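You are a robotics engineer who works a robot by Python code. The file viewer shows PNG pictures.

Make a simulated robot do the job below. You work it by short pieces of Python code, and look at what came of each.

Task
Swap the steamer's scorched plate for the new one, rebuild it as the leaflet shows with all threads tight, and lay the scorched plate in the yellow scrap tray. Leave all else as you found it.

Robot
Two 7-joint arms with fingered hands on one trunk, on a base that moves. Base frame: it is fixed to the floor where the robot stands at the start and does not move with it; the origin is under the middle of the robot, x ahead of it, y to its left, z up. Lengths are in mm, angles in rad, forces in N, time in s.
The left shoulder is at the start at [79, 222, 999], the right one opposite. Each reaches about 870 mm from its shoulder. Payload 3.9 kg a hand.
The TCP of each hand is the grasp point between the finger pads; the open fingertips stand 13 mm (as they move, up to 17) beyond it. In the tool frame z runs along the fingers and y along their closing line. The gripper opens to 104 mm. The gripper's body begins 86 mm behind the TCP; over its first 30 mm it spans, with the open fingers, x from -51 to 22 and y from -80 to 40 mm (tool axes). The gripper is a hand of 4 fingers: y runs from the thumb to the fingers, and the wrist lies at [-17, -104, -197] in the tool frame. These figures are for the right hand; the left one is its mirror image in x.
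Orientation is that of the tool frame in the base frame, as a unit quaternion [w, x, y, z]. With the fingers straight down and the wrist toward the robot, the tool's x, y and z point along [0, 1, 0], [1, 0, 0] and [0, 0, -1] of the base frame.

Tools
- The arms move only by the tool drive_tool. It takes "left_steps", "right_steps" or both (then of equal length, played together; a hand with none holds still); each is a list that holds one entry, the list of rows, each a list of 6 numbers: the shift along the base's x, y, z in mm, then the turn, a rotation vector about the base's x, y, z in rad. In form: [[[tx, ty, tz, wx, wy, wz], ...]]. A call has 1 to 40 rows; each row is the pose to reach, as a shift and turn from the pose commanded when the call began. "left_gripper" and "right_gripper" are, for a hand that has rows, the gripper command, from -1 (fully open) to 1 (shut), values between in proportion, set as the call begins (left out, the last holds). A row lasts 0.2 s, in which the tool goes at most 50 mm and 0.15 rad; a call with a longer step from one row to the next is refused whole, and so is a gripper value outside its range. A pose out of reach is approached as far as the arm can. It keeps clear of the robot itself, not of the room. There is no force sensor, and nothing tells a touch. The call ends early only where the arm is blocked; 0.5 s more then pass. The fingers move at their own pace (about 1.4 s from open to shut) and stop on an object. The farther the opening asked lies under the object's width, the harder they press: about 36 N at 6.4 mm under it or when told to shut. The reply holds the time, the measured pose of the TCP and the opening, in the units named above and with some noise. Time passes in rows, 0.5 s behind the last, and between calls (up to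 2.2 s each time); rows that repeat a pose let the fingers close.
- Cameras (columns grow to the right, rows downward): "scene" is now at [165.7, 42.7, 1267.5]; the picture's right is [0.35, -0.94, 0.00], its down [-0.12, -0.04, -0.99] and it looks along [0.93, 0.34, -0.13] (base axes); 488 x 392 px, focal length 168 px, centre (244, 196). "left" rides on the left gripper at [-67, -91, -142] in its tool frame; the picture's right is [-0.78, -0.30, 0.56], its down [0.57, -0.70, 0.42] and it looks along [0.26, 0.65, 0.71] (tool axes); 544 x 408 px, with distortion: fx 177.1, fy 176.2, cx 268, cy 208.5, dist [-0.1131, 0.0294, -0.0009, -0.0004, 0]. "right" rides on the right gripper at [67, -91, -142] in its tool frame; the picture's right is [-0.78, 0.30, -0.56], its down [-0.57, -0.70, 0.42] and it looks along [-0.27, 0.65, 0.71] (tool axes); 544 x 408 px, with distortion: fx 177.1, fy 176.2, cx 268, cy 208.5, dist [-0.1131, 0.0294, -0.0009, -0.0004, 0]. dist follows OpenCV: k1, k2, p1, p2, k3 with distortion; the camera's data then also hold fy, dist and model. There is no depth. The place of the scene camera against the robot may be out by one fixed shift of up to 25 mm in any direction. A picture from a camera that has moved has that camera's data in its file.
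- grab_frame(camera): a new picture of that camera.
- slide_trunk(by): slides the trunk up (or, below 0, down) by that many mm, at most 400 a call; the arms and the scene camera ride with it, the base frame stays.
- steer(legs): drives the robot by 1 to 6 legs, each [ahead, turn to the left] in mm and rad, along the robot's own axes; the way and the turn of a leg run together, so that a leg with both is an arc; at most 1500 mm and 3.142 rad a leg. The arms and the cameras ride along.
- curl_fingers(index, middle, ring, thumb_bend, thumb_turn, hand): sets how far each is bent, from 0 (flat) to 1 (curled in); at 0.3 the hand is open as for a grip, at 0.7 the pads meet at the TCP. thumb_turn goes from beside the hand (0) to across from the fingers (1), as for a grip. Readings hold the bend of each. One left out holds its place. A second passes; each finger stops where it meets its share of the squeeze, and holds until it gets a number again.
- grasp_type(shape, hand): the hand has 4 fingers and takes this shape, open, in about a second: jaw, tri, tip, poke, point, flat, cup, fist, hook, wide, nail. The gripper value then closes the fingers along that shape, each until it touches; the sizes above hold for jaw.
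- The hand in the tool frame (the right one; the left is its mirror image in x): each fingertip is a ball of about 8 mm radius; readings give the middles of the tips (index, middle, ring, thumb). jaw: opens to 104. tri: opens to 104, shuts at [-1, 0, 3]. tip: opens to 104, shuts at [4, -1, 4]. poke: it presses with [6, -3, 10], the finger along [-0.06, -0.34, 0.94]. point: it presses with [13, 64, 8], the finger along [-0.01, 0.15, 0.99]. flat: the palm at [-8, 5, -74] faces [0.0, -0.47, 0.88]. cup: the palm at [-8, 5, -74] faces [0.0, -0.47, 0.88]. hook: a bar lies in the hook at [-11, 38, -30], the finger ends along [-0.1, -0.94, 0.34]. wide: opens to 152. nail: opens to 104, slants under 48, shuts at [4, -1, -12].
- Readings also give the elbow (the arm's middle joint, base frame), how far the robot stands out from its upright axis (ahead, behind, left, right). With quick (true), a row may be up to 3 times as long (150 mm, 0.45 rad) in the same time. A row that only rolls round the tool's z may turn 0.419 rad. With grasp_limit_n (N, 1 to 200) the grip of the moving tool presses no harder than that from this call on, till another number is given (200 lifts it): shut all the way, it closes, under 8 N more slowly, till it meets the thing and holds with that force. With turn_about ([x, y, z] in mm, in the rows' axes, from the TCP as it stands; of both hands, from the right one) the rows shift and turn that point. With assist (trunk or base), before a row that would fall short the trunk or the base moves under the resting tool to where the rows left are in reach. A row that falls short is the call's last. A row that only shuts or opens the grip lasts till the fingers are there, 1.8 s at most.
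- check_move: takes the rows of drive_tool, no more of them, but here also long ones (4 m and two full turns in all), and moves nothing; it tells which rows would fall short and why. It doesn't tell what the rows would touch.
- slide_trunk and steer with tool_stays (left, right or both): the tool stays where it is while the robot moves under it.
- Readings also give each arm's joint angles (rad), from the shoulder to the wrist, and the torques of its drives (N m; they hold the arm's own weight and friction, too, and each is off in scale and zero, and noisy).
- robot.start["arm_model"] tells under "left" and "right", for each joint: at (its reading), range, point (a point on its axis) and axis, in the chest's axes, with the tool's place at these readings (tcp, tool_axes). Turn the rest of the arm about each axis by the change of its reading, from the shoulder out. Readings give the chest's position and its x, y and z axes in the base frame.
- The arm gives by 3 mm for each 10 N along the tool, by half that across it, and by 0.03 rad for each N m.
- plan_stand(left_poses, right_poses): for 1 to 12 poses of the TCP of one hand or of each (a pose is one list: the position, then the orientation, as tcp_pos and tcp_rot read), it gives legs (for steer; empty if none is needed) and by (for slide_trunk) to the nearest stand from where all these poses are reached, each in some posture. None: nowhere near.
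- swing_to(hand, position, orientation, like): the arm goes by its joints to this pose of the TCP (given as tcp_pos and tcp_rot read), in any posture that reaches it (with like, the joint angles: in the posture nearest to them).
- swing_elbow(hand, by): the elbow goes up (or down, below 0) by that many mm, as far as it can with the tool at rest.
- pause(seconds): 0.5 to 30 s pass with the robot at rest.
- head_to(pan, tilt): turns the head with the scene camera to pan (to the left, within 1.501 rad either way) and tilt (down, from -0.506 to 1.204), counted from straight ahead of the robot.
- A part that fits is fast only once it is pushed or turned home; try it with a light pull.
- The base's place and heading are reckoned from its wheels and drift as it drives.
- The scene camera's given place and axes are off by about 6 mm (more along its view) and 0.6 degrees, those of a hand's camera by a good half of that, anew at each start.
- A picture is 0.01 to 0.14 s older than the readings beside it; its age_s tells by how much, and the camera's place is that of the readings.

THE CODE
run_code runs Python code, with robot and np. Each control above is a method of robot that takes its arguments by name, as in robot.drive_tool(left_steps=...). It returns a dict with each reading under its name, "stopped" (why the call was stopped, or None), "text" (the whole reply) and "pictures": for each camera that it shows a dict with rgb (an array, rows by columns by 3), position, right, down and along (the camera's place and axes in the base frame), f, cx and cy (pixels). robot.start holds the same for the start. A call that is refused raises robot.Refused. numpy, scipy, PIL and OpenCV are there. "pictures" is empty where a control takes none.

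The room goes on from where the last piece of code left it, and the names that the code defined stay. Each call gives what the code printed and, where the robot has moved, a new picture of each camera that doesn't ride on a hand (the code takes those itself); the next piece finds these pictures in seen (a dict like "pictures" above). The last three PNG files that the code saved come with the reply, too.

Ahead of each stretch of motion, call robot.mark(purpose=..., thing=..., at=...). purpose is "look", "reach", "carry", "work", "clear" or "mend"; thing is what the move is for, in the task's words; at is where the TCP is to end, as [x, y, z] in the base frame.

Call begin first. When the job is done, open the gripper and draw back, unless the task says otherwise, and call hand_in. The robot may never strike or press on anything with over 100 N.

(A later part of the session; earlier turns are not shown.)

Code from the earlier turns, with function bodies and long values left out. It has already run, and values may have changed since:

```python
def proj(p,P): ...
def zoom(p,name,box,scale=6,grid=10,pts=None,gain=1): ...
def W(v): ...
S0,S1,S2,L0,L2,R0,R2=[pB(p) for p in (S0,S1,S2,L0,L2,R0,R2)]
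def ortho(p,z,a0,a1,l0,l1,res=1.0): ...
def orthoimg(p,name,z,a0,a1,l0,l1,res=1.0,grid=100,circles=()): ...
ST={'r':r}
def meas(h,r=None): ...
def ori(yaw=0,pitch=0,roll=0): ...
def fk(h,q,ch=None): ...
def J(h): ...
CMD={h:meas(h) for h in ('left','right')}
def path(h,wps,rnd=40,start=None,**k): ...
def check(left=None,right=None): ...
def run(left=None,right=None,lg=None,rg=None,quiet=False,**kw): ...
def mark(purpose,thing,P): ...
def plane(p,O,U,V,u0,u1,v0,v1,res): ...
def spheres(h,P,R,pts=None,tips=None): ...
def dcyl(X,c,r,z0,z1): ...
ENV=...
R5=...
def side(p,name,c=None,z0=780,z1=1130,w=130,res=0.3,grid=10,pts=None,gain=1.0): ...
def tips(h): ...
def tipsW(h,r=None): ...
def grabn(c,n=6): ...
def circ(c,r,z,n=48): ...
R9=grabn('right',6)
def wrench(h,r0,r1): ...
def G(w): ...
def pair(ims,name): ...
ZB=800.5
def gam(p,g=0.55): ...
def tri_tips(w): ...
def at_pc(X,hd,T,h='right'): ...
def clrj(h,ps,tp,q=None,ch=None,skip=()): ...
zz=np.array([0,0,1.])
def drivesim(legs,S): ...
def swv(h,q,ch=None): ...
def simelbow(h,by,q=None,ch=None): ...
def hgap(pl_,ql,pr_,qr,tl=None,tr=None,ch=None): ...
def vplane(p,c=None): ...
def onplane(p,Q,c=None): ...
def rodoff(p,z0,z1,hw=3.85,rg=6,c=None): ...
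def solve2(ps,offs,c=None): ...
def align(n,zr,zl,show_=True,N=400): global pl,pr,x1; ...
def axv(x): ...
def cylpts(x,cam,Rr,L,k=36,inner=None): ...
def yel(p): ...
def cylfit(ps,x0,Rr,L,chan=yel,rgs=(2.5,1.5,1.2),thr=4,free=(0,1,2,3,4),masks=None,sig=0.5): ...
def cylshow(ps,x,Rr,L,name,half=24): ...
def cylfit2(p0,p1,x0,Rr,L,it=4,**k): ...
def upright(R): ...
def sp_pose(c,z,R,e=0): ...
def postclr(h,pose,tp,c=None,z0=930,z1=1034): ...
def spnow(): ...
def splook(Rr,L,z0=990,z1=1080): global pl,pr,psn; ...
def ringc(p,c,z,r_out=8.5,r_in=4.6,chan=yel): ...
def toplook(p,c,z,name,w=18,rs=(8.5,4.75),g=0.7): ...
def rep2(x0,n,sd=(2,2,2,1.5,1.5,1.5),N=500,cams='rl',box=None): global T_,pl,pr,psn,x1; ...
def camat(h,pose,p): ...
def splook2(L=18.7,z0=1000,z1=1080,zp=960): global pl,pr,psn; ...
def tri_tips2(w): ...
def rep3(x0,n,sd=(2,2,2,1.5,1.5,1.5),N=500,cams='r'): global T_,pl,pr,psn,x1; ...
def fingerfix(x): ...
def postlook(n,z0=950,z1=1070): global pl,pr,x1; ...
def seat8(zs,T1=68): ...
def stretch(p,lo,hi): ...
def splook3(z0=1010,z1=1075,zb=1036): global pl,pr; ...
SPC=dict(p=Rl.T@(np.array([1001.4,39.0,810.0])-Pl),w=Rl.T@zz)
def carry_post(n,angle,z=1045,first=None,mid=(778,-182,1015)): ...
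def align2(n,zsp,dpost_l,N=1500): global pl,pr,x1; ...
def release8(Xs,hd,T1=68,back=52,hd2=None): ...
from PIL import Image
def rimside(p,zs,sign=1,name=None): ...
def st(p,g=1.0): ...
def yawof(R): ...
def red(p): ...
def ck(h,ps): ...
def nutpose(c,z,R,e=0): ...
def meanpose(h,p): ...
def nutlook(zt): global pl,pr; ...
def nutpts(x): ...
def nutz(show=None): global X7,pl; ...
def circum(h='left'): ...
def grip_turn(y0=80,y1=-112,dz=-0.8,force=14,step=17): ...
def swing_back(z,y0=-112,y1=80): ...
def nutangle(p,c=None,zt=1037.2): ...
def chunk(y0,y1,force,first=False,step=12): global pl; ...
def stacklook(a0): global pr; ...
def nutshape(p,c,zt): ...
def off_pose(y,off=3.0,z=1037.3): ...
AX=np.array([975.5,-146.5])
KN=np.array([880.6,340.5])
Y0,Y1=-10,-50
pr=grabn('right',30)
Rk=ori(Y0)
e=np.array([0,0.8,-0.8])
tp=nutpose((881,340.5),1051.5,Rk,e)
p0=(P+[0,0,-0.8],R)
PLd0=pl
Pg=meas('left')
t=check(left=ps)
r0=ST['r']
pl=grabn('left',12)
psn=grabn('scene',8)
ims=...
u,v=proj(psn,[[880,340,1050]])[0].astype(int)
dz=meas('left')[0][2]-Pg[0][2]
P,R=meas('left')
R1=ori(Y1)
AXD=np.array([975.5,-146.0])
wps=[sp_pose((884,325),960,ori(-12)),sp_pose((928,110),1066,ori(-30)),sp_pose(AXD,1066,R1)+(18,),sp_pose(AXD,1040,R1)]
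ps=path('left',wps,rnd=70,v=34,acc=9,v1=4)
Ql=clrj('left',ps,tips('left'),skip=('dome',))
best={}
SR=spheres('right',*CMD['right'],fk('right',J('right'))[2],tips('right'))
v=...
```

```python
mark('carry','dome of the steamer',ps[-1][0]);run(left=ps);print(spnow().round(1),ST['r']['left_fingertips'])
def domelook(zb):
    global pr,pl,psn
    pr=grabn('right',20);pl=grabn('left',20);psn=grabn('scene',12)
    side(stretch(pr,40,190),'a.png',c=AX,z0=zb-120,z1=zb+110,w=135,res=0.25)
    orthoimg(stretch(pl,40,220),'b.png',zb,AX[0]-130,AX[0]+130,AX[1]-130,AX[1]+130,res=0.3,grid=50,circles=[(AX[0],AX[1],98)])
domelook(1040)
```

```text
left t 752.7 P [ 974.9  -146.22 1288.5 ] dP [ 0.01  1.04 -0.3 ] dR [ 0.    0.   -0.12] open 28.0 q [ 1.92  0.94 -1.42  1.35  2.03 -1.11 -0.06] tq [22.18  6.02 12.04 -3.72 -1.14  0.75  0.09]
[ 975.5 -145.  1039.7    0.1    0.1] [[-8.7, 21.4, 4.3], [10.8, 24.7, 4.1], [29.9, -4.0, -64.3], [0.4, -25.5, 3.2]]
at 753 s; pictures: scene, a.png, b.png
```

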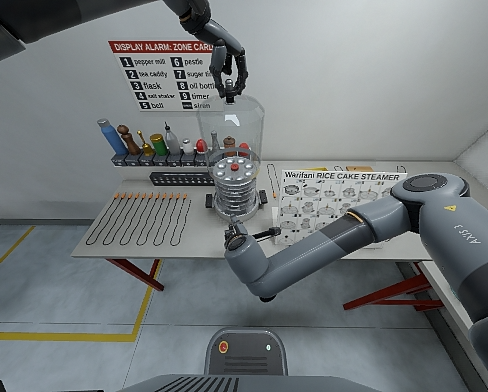

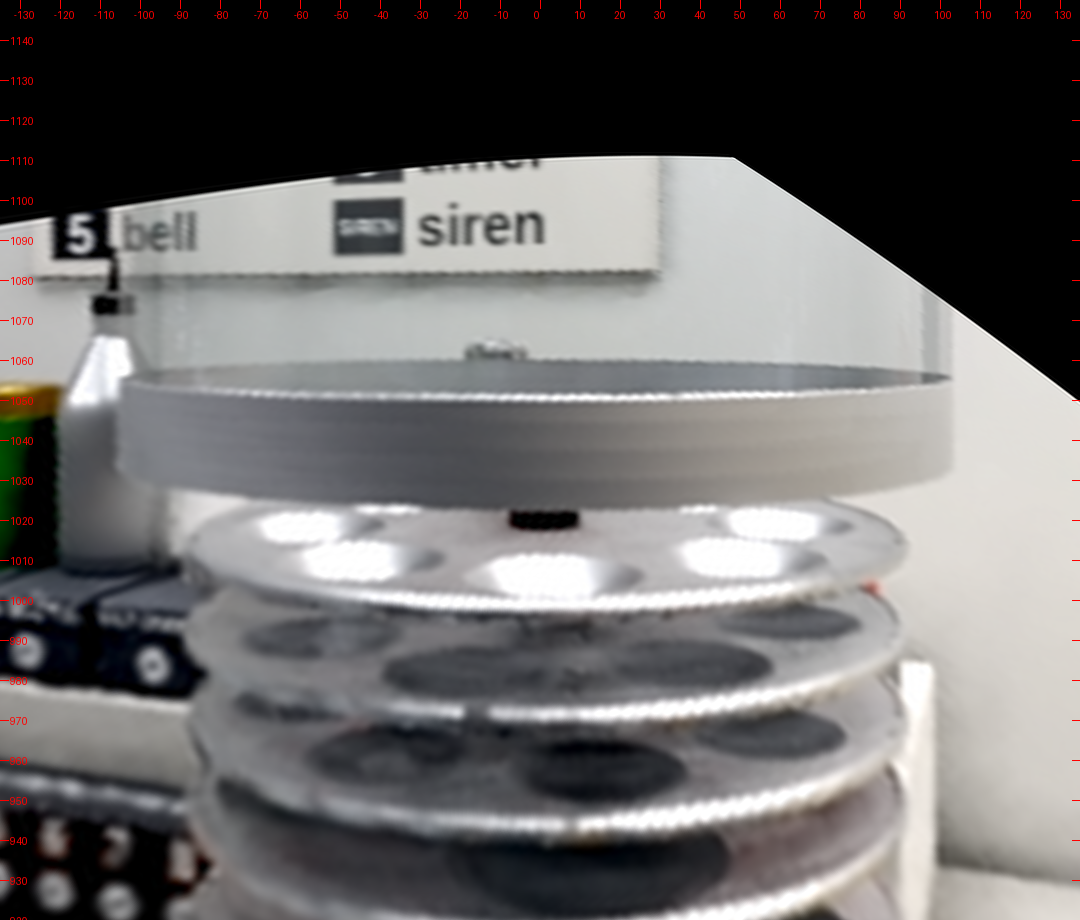

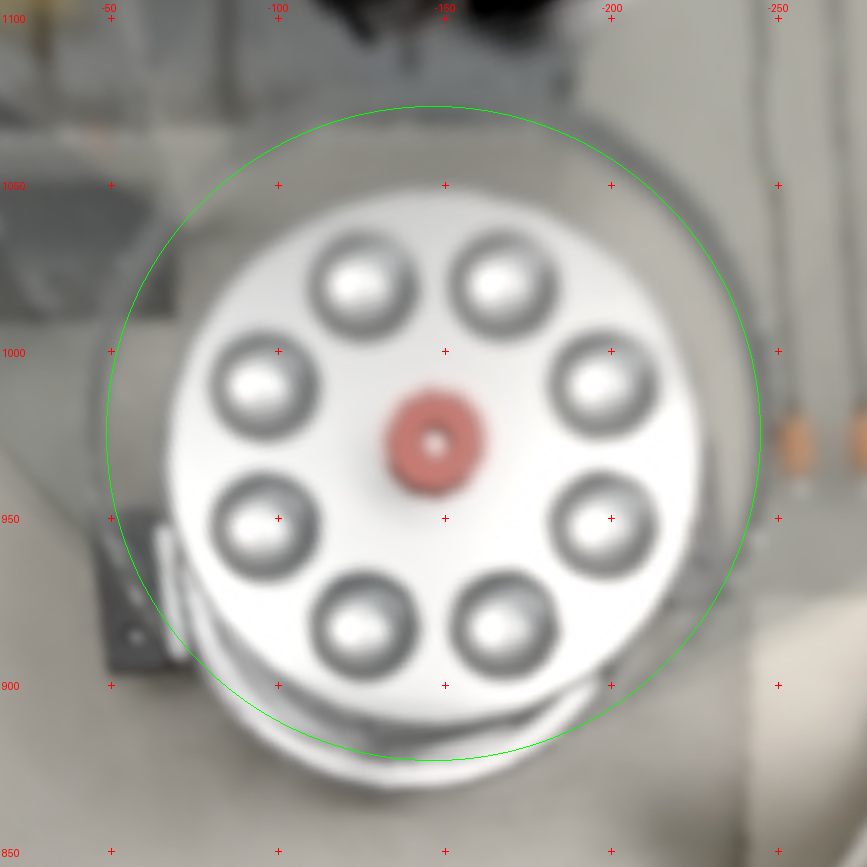

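```python
orthoimg(stretch(PLd0,40,130),'a.png',802.5,KN[0]-125,KN[0]+125,KN[1]-125,KN[1]+125,res=0.3,grid=50,circles=[(KN[0],KN[1],96)])
orthoimg(stretch(pl,40,130),'b.png',1037,AX[0]-125,AX[0]+125,AX[1]-125,AX[1]+125,res=0.3,grid=50,circles=[(AX[0],AX[1],96)])
u,v=proj(psn,[np.r_[AX,1030]])[0].astype(int)
zoom(stretch(psn,30,220),'c.png',(u-40,v-30,u+40,v+55),11,10,pts=np.r_[circ(AX,99.4,1036,40),circ(AX,87,1019,30)])
```

```text
at 753 s; pictures: a.png, b.png, c.png
```

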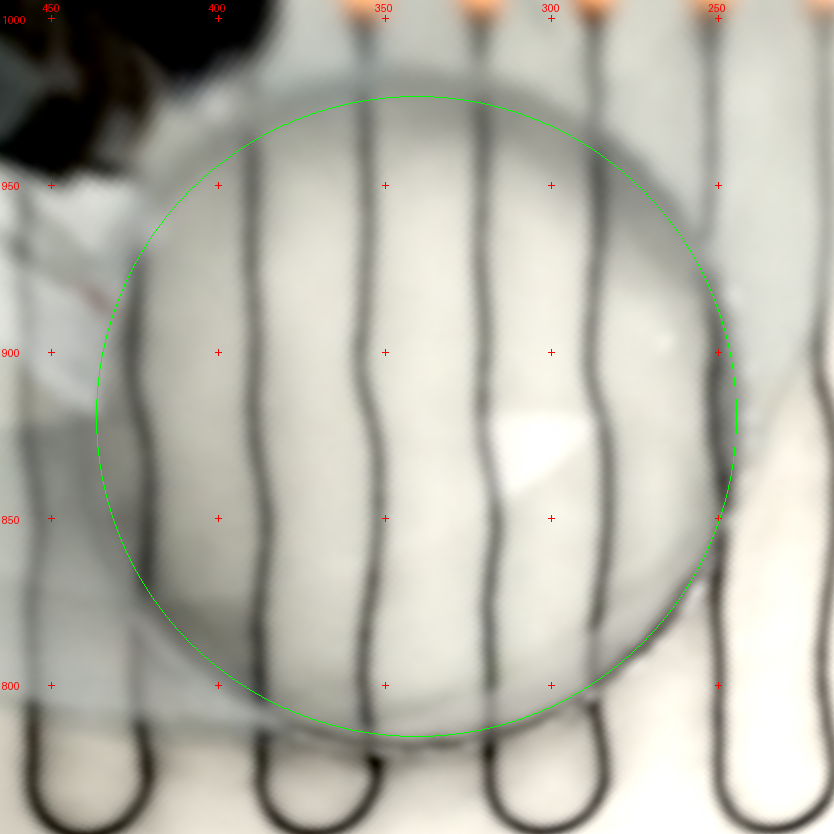

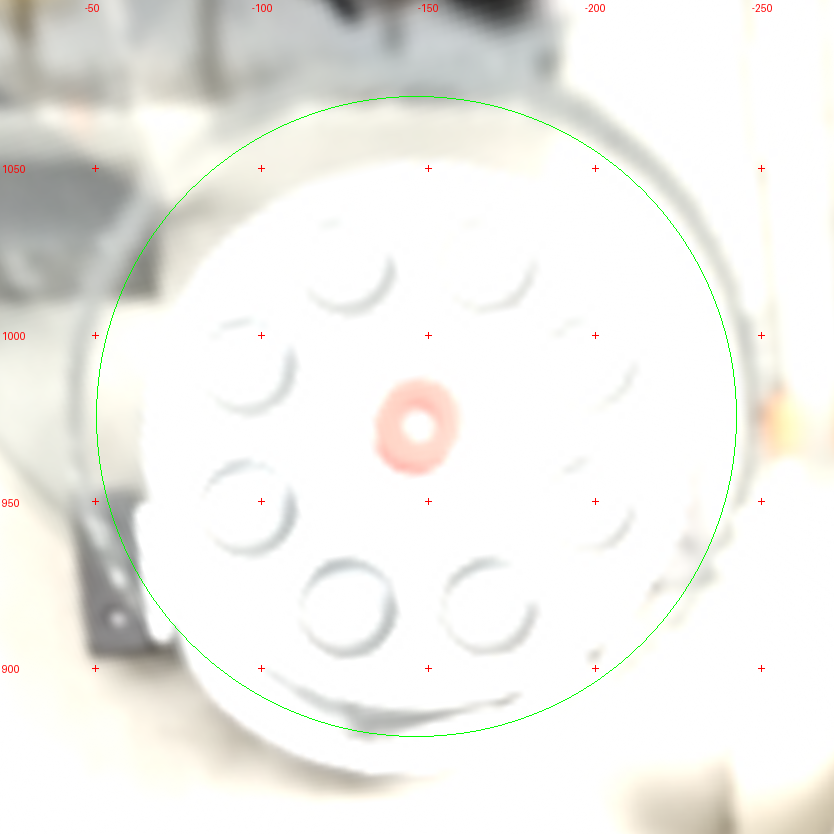

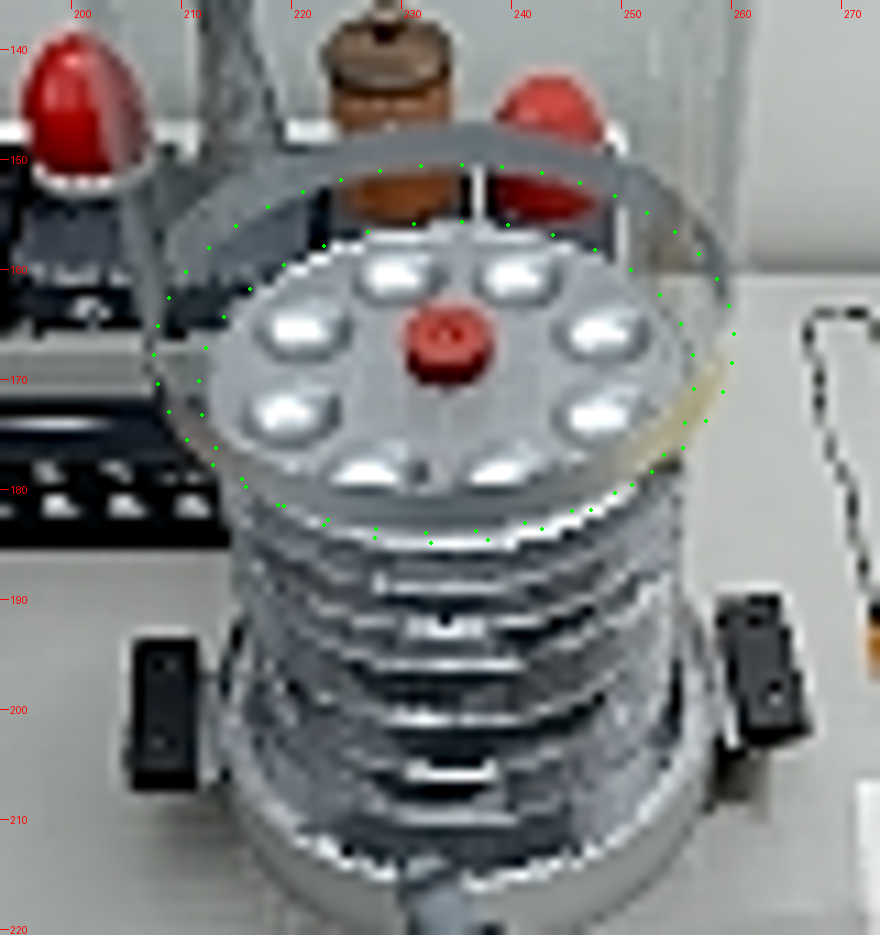

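```python
side(stretch(R5,30,200),'a.png',c=(958,-145),z0=740,z1=920,w=150,res=0.28)
side(stretch(R9,30,200),'b.png',c=(958,-145),z0=740,z1=920,w=150,res=0.28)
side(stretch(pr,30,200),'c.png',c=AX,z0=700,z1=900,w=150,res=0.28)
```

```text
at 753 s; pictures: a.png, b.png, c.png
```

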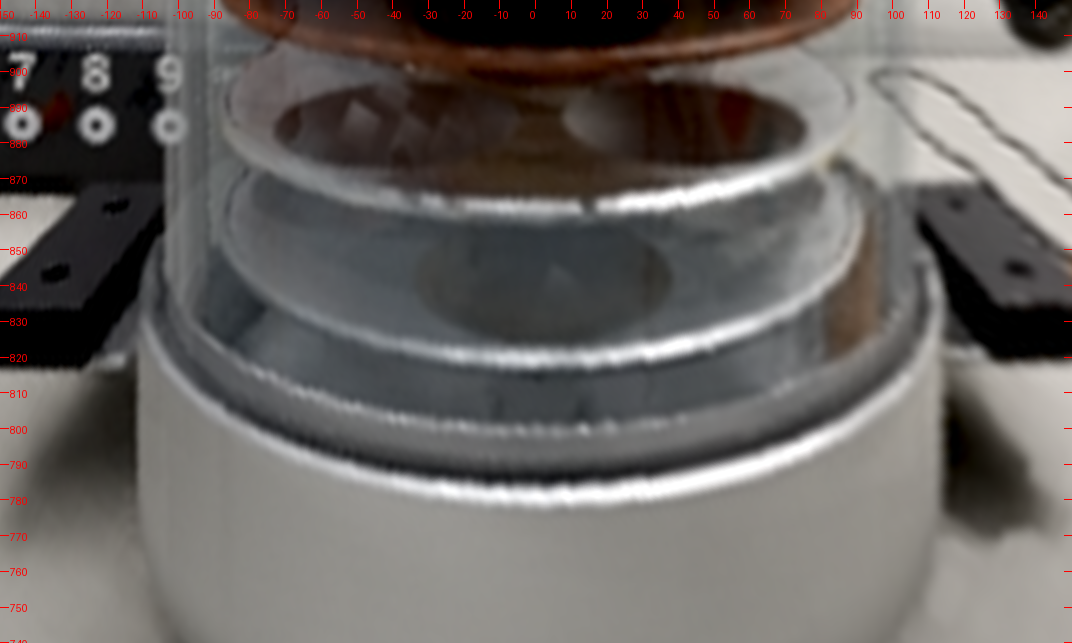

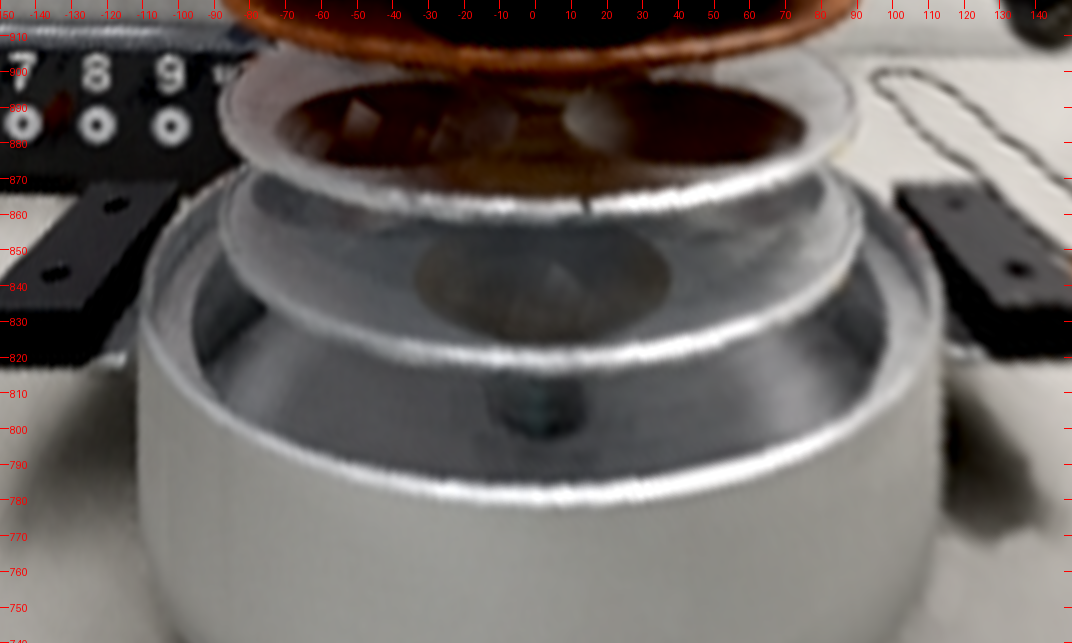

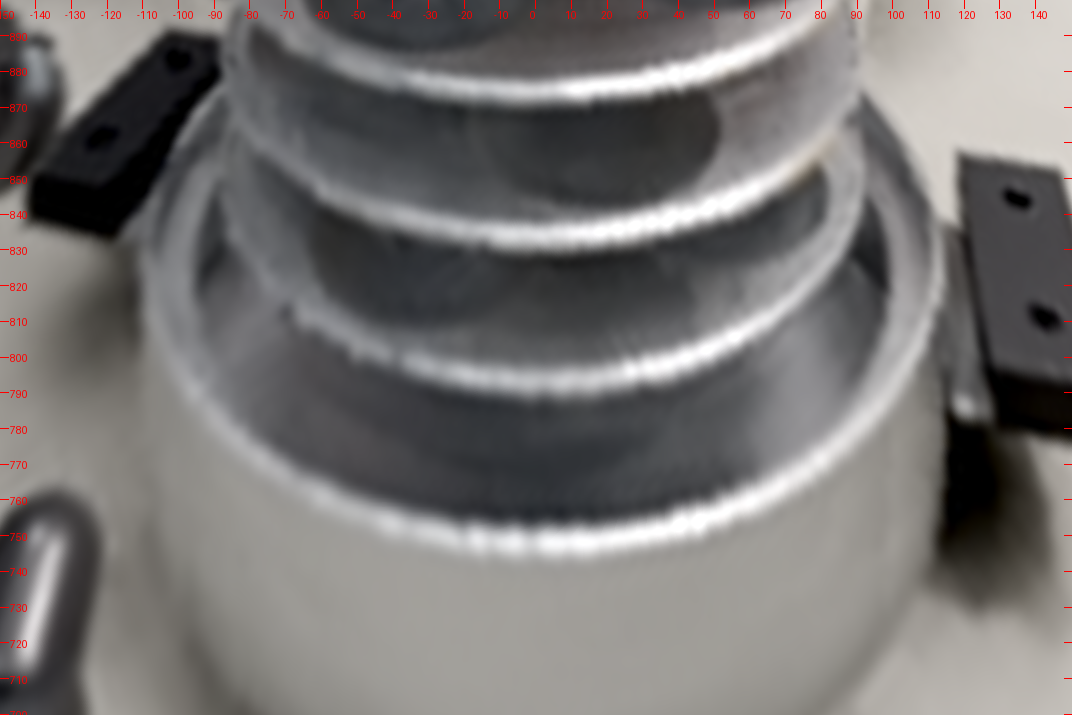

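```python
P,R=CMD['left'];p1=P+[-2.3,-2.2,0]
ps=path('left',[(p1+[0,0,-12],R),(p1+[0,0,-177],R)],rnd=4,v=22,v0=5,v1=4,acc=7);t=check(left=ps);assert 'every row' in t,t
print(len(ps));Ql=clrj('left',ps,tips('left'),skip=('dome',))
mark('carry','dome of the steamer',ps[-1][0]);run(left=ps);print(spnow().round(1),ST['r']['left_fingertips'])
pr=grabn('right',20);pl=grabn('left',20);psn=grabn('scene',12)
side(stretch(pr,30,200),'a.png',c=AX,z0=720,z1=920,w=135,res=0.25)
orthoimg(stretch(pl,30,200),'b.png',855,AX[0]-130,AX[0]+130,AX[1]-130,AX[1]+130,res=0.3,grid=50)
u,v=proj(psn,[np.r_[AX,855]])[0].astype(int)
zoom(stretch(psn,30,220),'c.png',(u-35,v-25,u+35,v+30),14,10)
```

```text
10
least-motion 0.0 [ 1.71  0.96 -1.59  1.59  1.83 -0.75  0.05] {}
left t 755.2 P [ 973.19 -147.3  1112.3 ] dP [0.6  2.15 0.5 ] dR [ 0.    0.   -0.12] open 28.0 q [ 1.73  0.96 -1.61  1.6   1.85 -0.74  0.04] tq [21.76  5.46 13.19 -3.79 -1.46  0.87  0.11]
[ 973.8 -146.1  863.5    0.1    0.1] [[-8.7, 21.4, 4.3], [10.8, 24.7, 4.1], [29.9, -4.0, -64.3], [-2.0, -25.7, 3.1]]
at 755 s; pictures: scene, a.png, b.png, c.png
```

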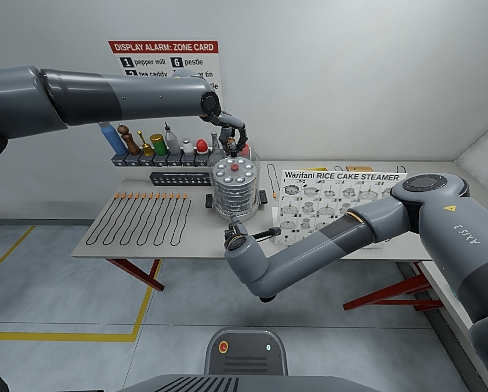

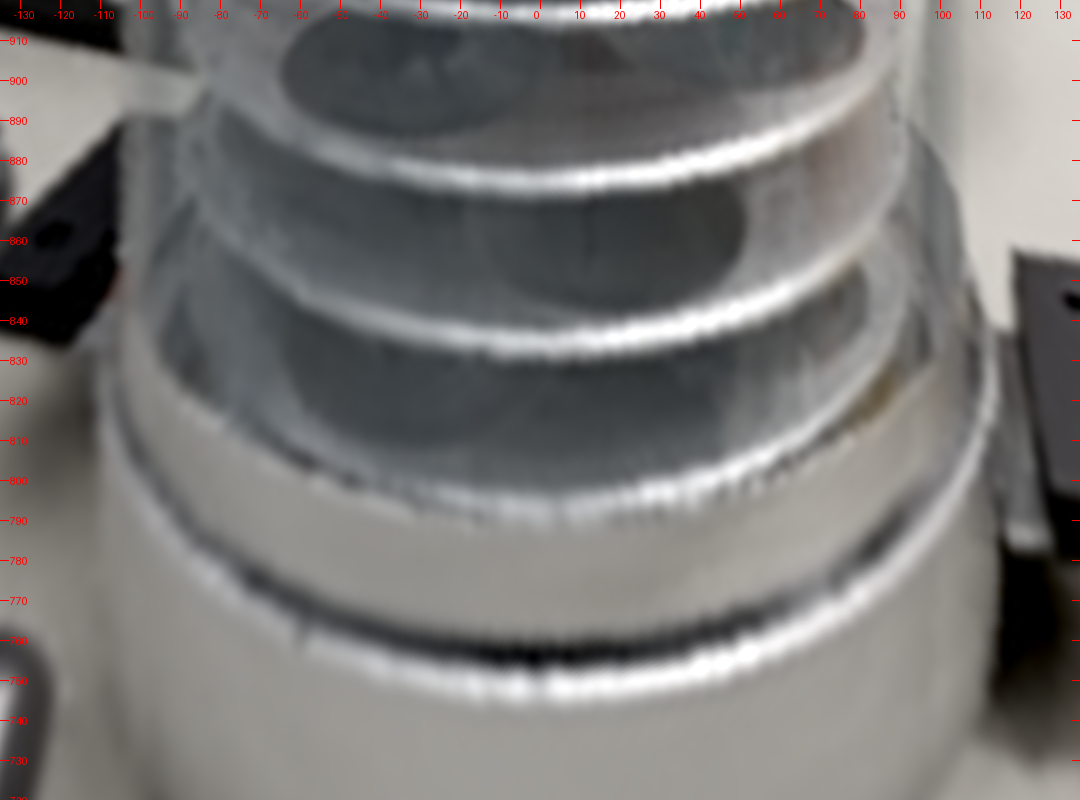

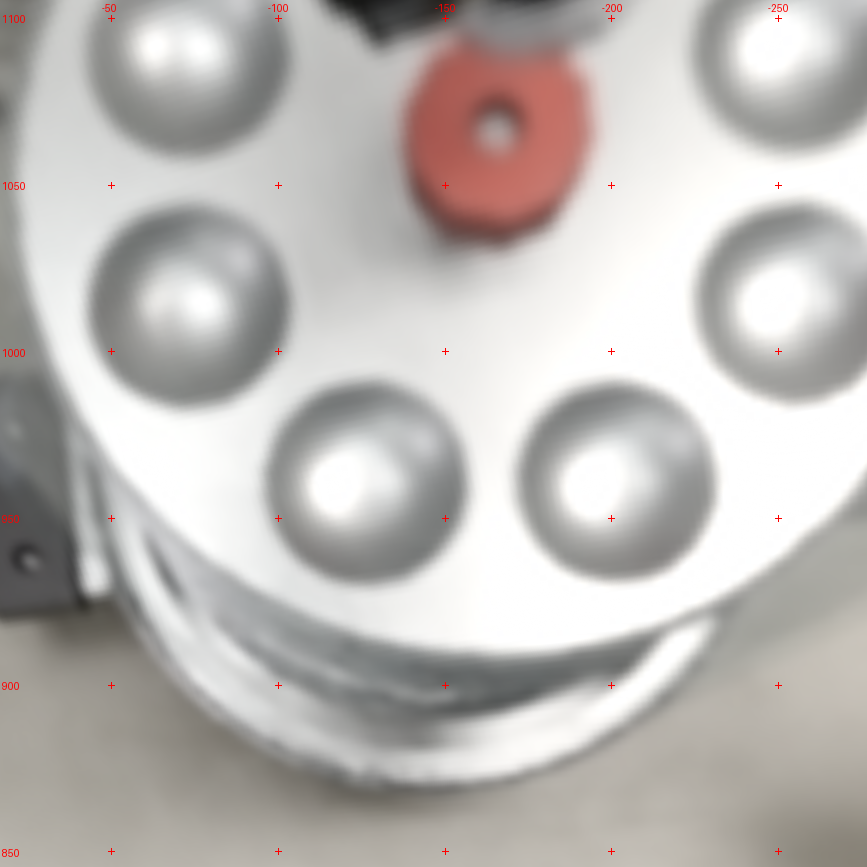

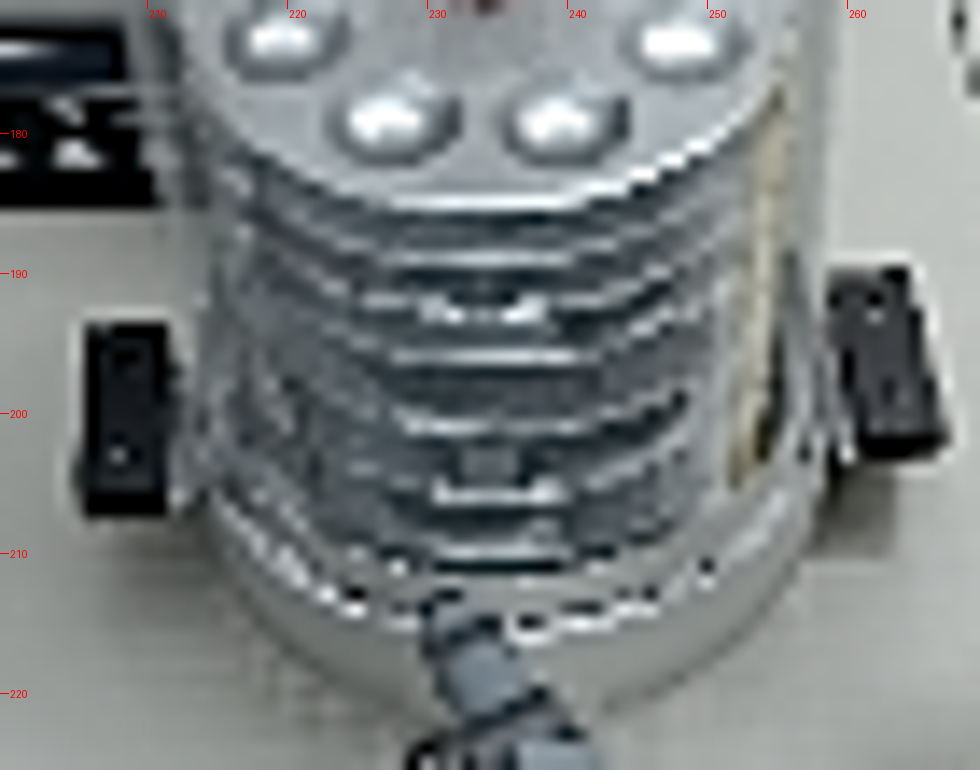

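```python
P,R=CMD['left'];p1=P+[1.9,-0.9,0]
ps=[(p1+[0,0,z],R) for z in (-2,-5,-9,-13,-16,-18)];t=check(left=ps);assert 'every row' in t,t
mark('carry','dome of the steamer',ps[-1][0]);r0=ST['r'];run(left=ps);print(spnow().round(1),ST['r']['left_fingertips'],wrench('left',r0,ST['r']))
pr=grabn('right',20)
side(stretch(pr,30,200),'a.png',c=AX,z0=720,z1=920,w=135,res=0.25)
```

```text
left t 756.6 P [ 973.71 -148.31 1097.3 ] dP [-0.78  2.04  3.5 ] dR [-0.08 -0.24 -0.21] open 28.0 q [ 1.7   0.95 -1.62  1.59  1.83 -0.71  0.04] tq [17.96  5.55  9.97 -1.94 -1.05  0.26  0.07]
[ 975.4 -147.4  848.5   -0.1    0.2] [[-8.7, 21.4, 4.3], [10.8, 24.7, 4.1], [29.9, -4.0, -64.3], [-0.8, -24.9, 2.6]] (array([-0.8,  0.6, -5.9]), array([-3.8 ,  0.09, -3.22,  1.85,  0.41, -0.61, -0.04]))
at 757 s; pictures: scene, a.png
```

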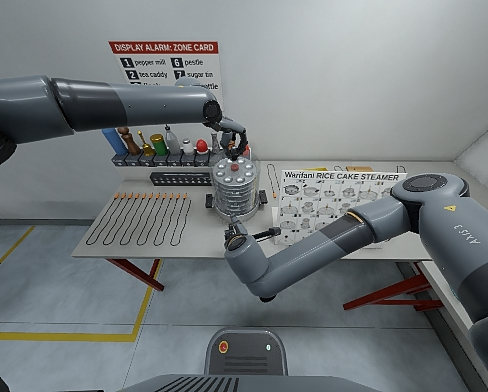

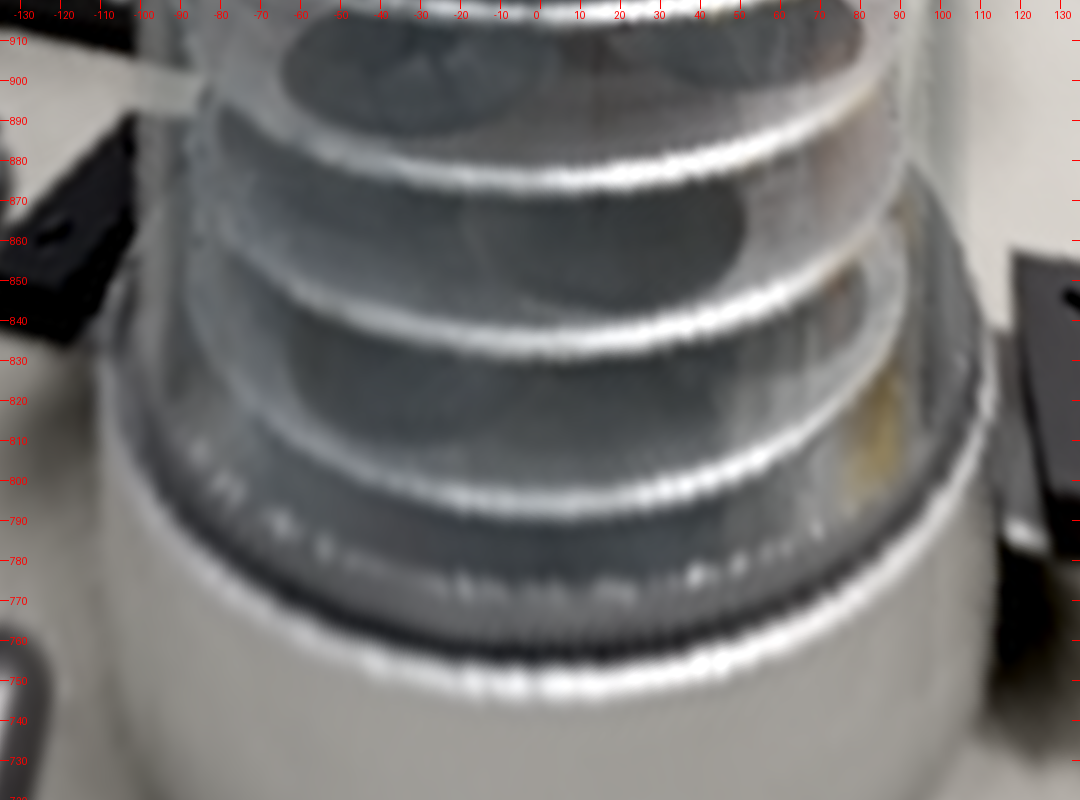

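```python
def bandprof(p):
    n3,V=vplane(p);a=plane(p,np.r_[AX,0],zz,V,735,805,-25,30,0.25).astype(float).mean((1,2));z=805-np.arange(len(a))*0.25
    i=a.argmax();m=(z>z[i]+15)&(z<z[i]+32);j=np.where(m)[0][a[m].argmax()];return round(z[i],2),round(z[j],2),round(z[j]-z[i],2)
print(bandprof(pr));prA=pr
P,R=CMD['left'];ps=[(P+[0,0,z],R) for z in (-1.5,-3,-4)]
mark('work','dome of the steamer',ps[-1][0]);r0=ST['r'];run(left=ps);print(spnow().round(1),ST['r']['left_fingertips'],wrench('left',r0,ST['r']))
pr=grabn('right',20);pl=grabn('left',20);psn=grabn('scene',12);print(bandprof(pr))
side(stretch(pr,30,200),'a.png',c=AX,z0=720,z1=920,w=135,res=0.25)
u,v=proj(psn,[np.r_[AX,960]])[0].astype(int)
zoom(stretch(psn,30,220),'b.png',(u-45,v-55,u+45,v+50),9,10)
```

```text
(np.float64(749.25), np.float64(771.25), np.float64(22.0))
left t 757.4 P [ 973.5  -148.55 1097.  ] dP [-0.99  1.81  7.2 ] dR [ 0.06 -0.45 -0.12] open 28.1 q [ 1.7   0.95 -1.62  1.59  1.82 -0.71  0.05] tq [14.17  2.69  7.3  -1.22 -0.54 -0.23  0.  ]
[ 976.1 -147.   848.2   -0.3    0. ] [[-8.7, 21.4, 4.3], [11.8, 24.2, 2.9], [29.9, -4.0, -64.3], [-0.8, -24.9, 2.6]] (array([ 0.9, -2. , -7.8]), array([-3.79, -2.86, -2.67,  0.72,  0.51, -0.49, -0.07]))
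(np.float64(748.25), np.float64(770.25), np.float64(22.0))
at 757 s; pictures: scene, a.png, b.png
```

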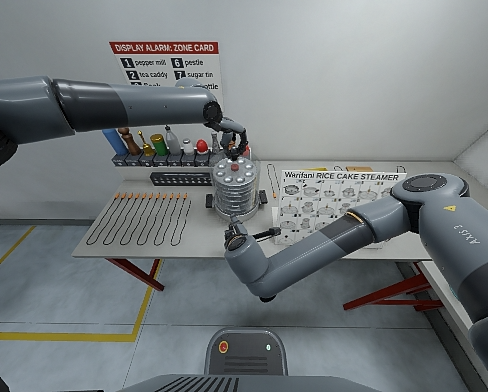

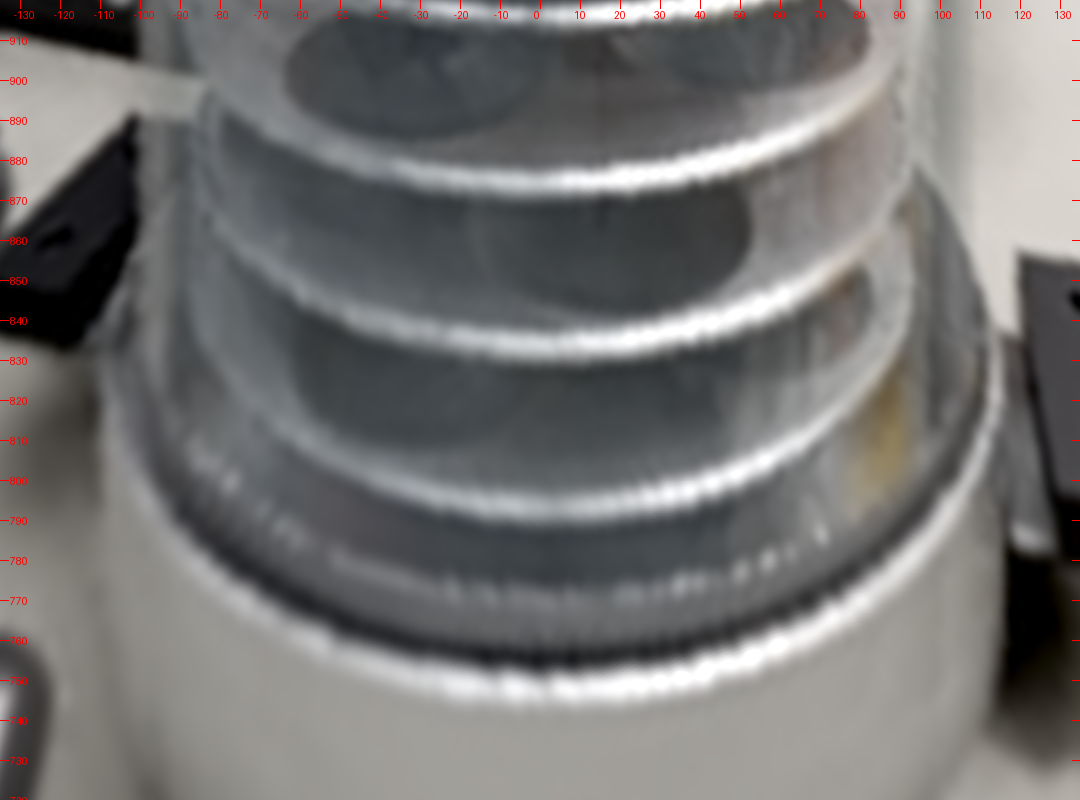

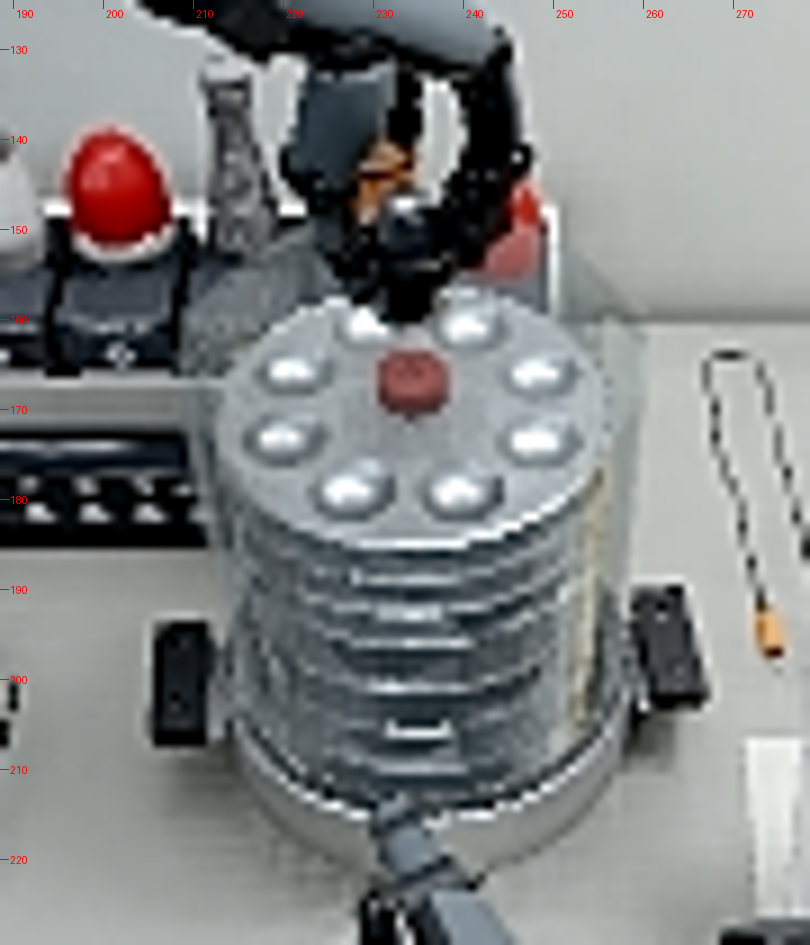

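```python
P,R=CMD['left'];c=P+R@np.array([1.0,-0.5,0])
ps=[(c-ori(y)@np.array([1.0,-0.5,0]),ori(y)) for y in (-53,-58,-62,-64)];t=check(left=ps);assert 'every row' in t,t
mark('work','knob of the steamer dome',ps[-1][0]);r0=ST['r'];run(left=ps);print(ST['r']['left_fingertips'],r0['left_joint torques'])
prB=pr;pr=grabn('right',20);pl2=grabn('left',20);print(bandprof(pr))
pair([side(stretch(p,30,200),None,c=AX,z0=720,z1=920,w=150,res=0.4) for p in (prB,pr)],'a.png')
ims=[Image.fromarray(np.clip(gam(p,0.7)['rgb'],0,255).astype('uint8')).crop((220,190,340,310)).resize((600,600),Image.BICUBIC) for p in (pl,pl2)];pair(ims,'b.png')
```

```text
left t 758.7 P [ 973.22 -148.42 1096.9 ] dP [-1.03  1.79  7.1 ] dR [ 0.01 -0.57  0.55] open 28.2 q [ 1.61  0.91 -1.47  1.46  1.99 -0.85 -0.35] tq [15.55  3.31  7.92 -0.65 -0.62 -0.16 -0.09]
[[-8.7, 21.4, 4.3], [11.4, 23.2, 2.5], [29.9, -4.0, -64.3], [-2.9, -25.3, 3.1]] [14.17, 2.69, 7.3, -1.22, -0.54, -0.23, 0.0]
(np.float64(748.25), np.float64(768.5), np.float64(20.25))
at 759 s; pictures: scene, a.png, b.png
```

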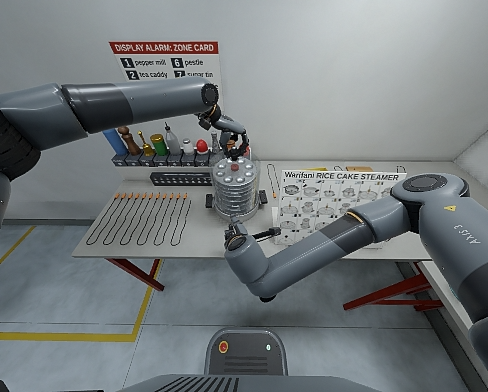

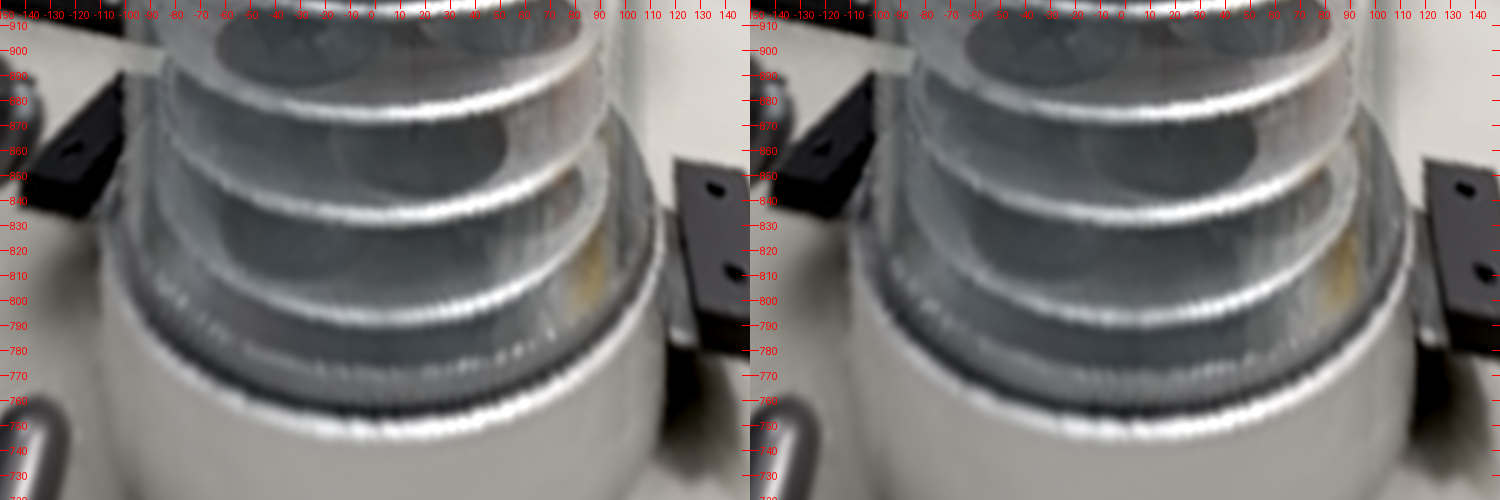

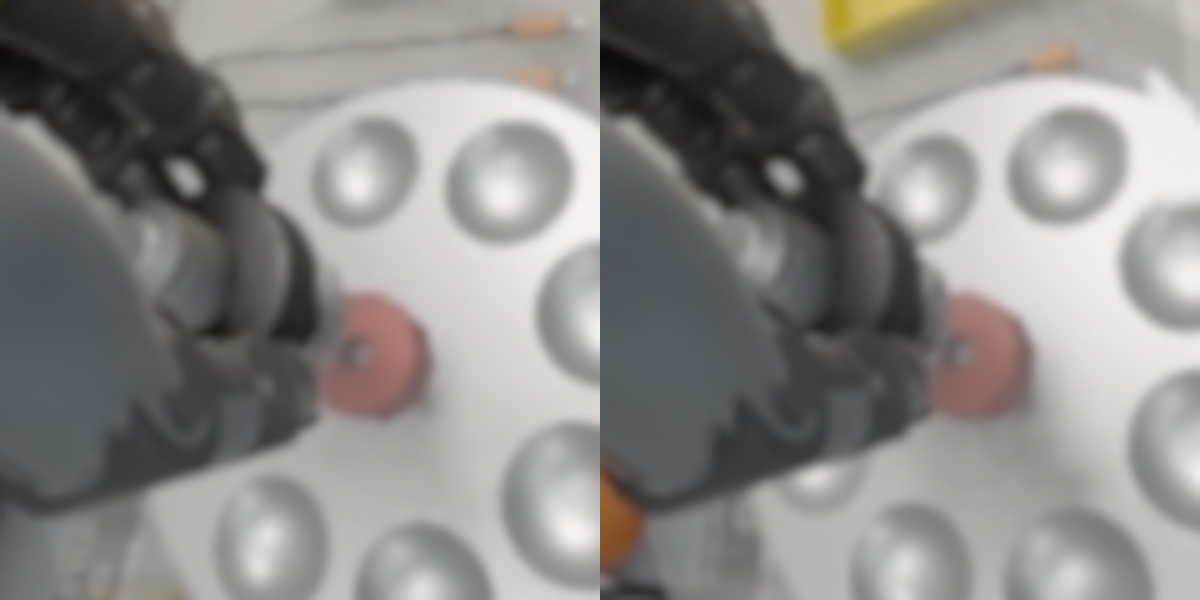

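```python
P,R=CMD['left'];p1=P+[-0.5,1,6.5]
mark('clear','dome of the steamer',np.array([830,60,1220.]))
run(left=[(P+[0,0.5,4],R),(p1,R),(p1,R)],lg=G(75));print(ST['r']['left_fingertips'])
L_=path('left',[(p1+[0,0,85],R),((830,60,1220),ori(-35))],rnd=35,v=36,v0=6)
R_=path('right',[at_pc((715,-165,975),200,80)],v=36,n=len(L_))
ENV['dome']=lambda X:np.minimum(dcyl(X,AX,100,ZB,1072),dcyl(X,AX,20,ZB,1122))
Ql=clrj('left',L_,tri_tips(75)*[-1,1,1]);Qr=clrj('right',R_,tri_tips(60));print(min(hgap(a,ql,b,qr)[0] for a,ql,b,qr in zip(L_,Ql,R_,Qr)))
t=check(left=L_,right=R_);print(t[:200])
```

```text
left t 760.5 P [ 972.94 -149.28 1095.3 ] dP [-0.82 -0.07 -1.  ] dR [ 0.   -0.11 -0.07] open 75.9 q [ 1.63  0.91 -1.49  1.45  2.03 -0.85 -0.37] tq [19.94  5.65 11.16 -1.83 -0.78  0.35  0.06]
[[-10.3, 44.6, 4.2], [10.6, 45.3, 3.8], [30.1, -6.9, -54.1], [-0.4, -46.9, 2.7]]
least-motion 0.2 [ 1.85  1.82 -1.52  2.16  1.95 -1.    0.09] {'dome': (14, 19, 0)}
least-motion 0.0 [ 1.23  0.68 -1.9   2.42  0.14 -1.5  -1.2 ] {}
202
every row is in reach
left fingertips at the last pose, as now bent (base frame): [[771.0, 382.0, 1215.0], [776.0, 403.0, 1215.0], [727.0, 432.0, 1273.0], [683.0, 410.0, 1216.0]]
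right fingertips at t
at 761 s; pictures: scene
```

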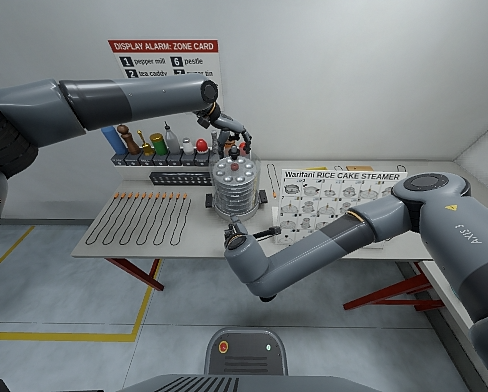

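```python
mark('clear','dome of the steamer',L_[-1][0]);run(left=L_,right=R_,lg=-1,rg=-1)
pr=grabn('right',20);pl=grabn('left',20);psn=grabn('scene',16)
side(stretch(pr,20,200),'a.png',c=AX,z0=720,z1=1140,w=170,res=0.42)
Image.fromarray(np.clip(gam(pl,0.8)['rgb'],0,255).astype('uint8')).resize((1088,816),Image.BICUBIC).save('b.png')
ims=[Image.fromarray(ortho(gam(p,0.8),802,700,1300,-900,560,1.2)) for p in (S2,psn)]
W_=Image.new('RGB',(ims[0].width,ims[0].height*2));W_.paste(ims[0],(0,0));W_.paste(ims[1],(0,ims[0].height));W_.save('c.png')
```

```text
left t 763.2 P [ 827.9    60.04 1217.4 ] dP [-2.1   0.04 -2.6 ] dR [ 0.14 -0.08 -0.19] open 96.6 q [ 1.79  1.83 -1.47  2.17  1.94 -0.99  0.09] tq [10.01  1.13  9.98 -3.14 -1.17  0.4   0.08]
right t 763.2 P [ 711.9  -168.18  974.5 ] dP [ 0.06 -0.96 -0.65] dR [-0.06 -0.25 -0.11] open 101.4 q [ 1.22  0.68 -1.9   2.41  0.12 -1.5  -1.2 ] tq [10.74  1.82  5.82  5.12 -1.28 -0.32  0.  ]
at 766 s; pictures: scene, a.png, b.png, c.png
```

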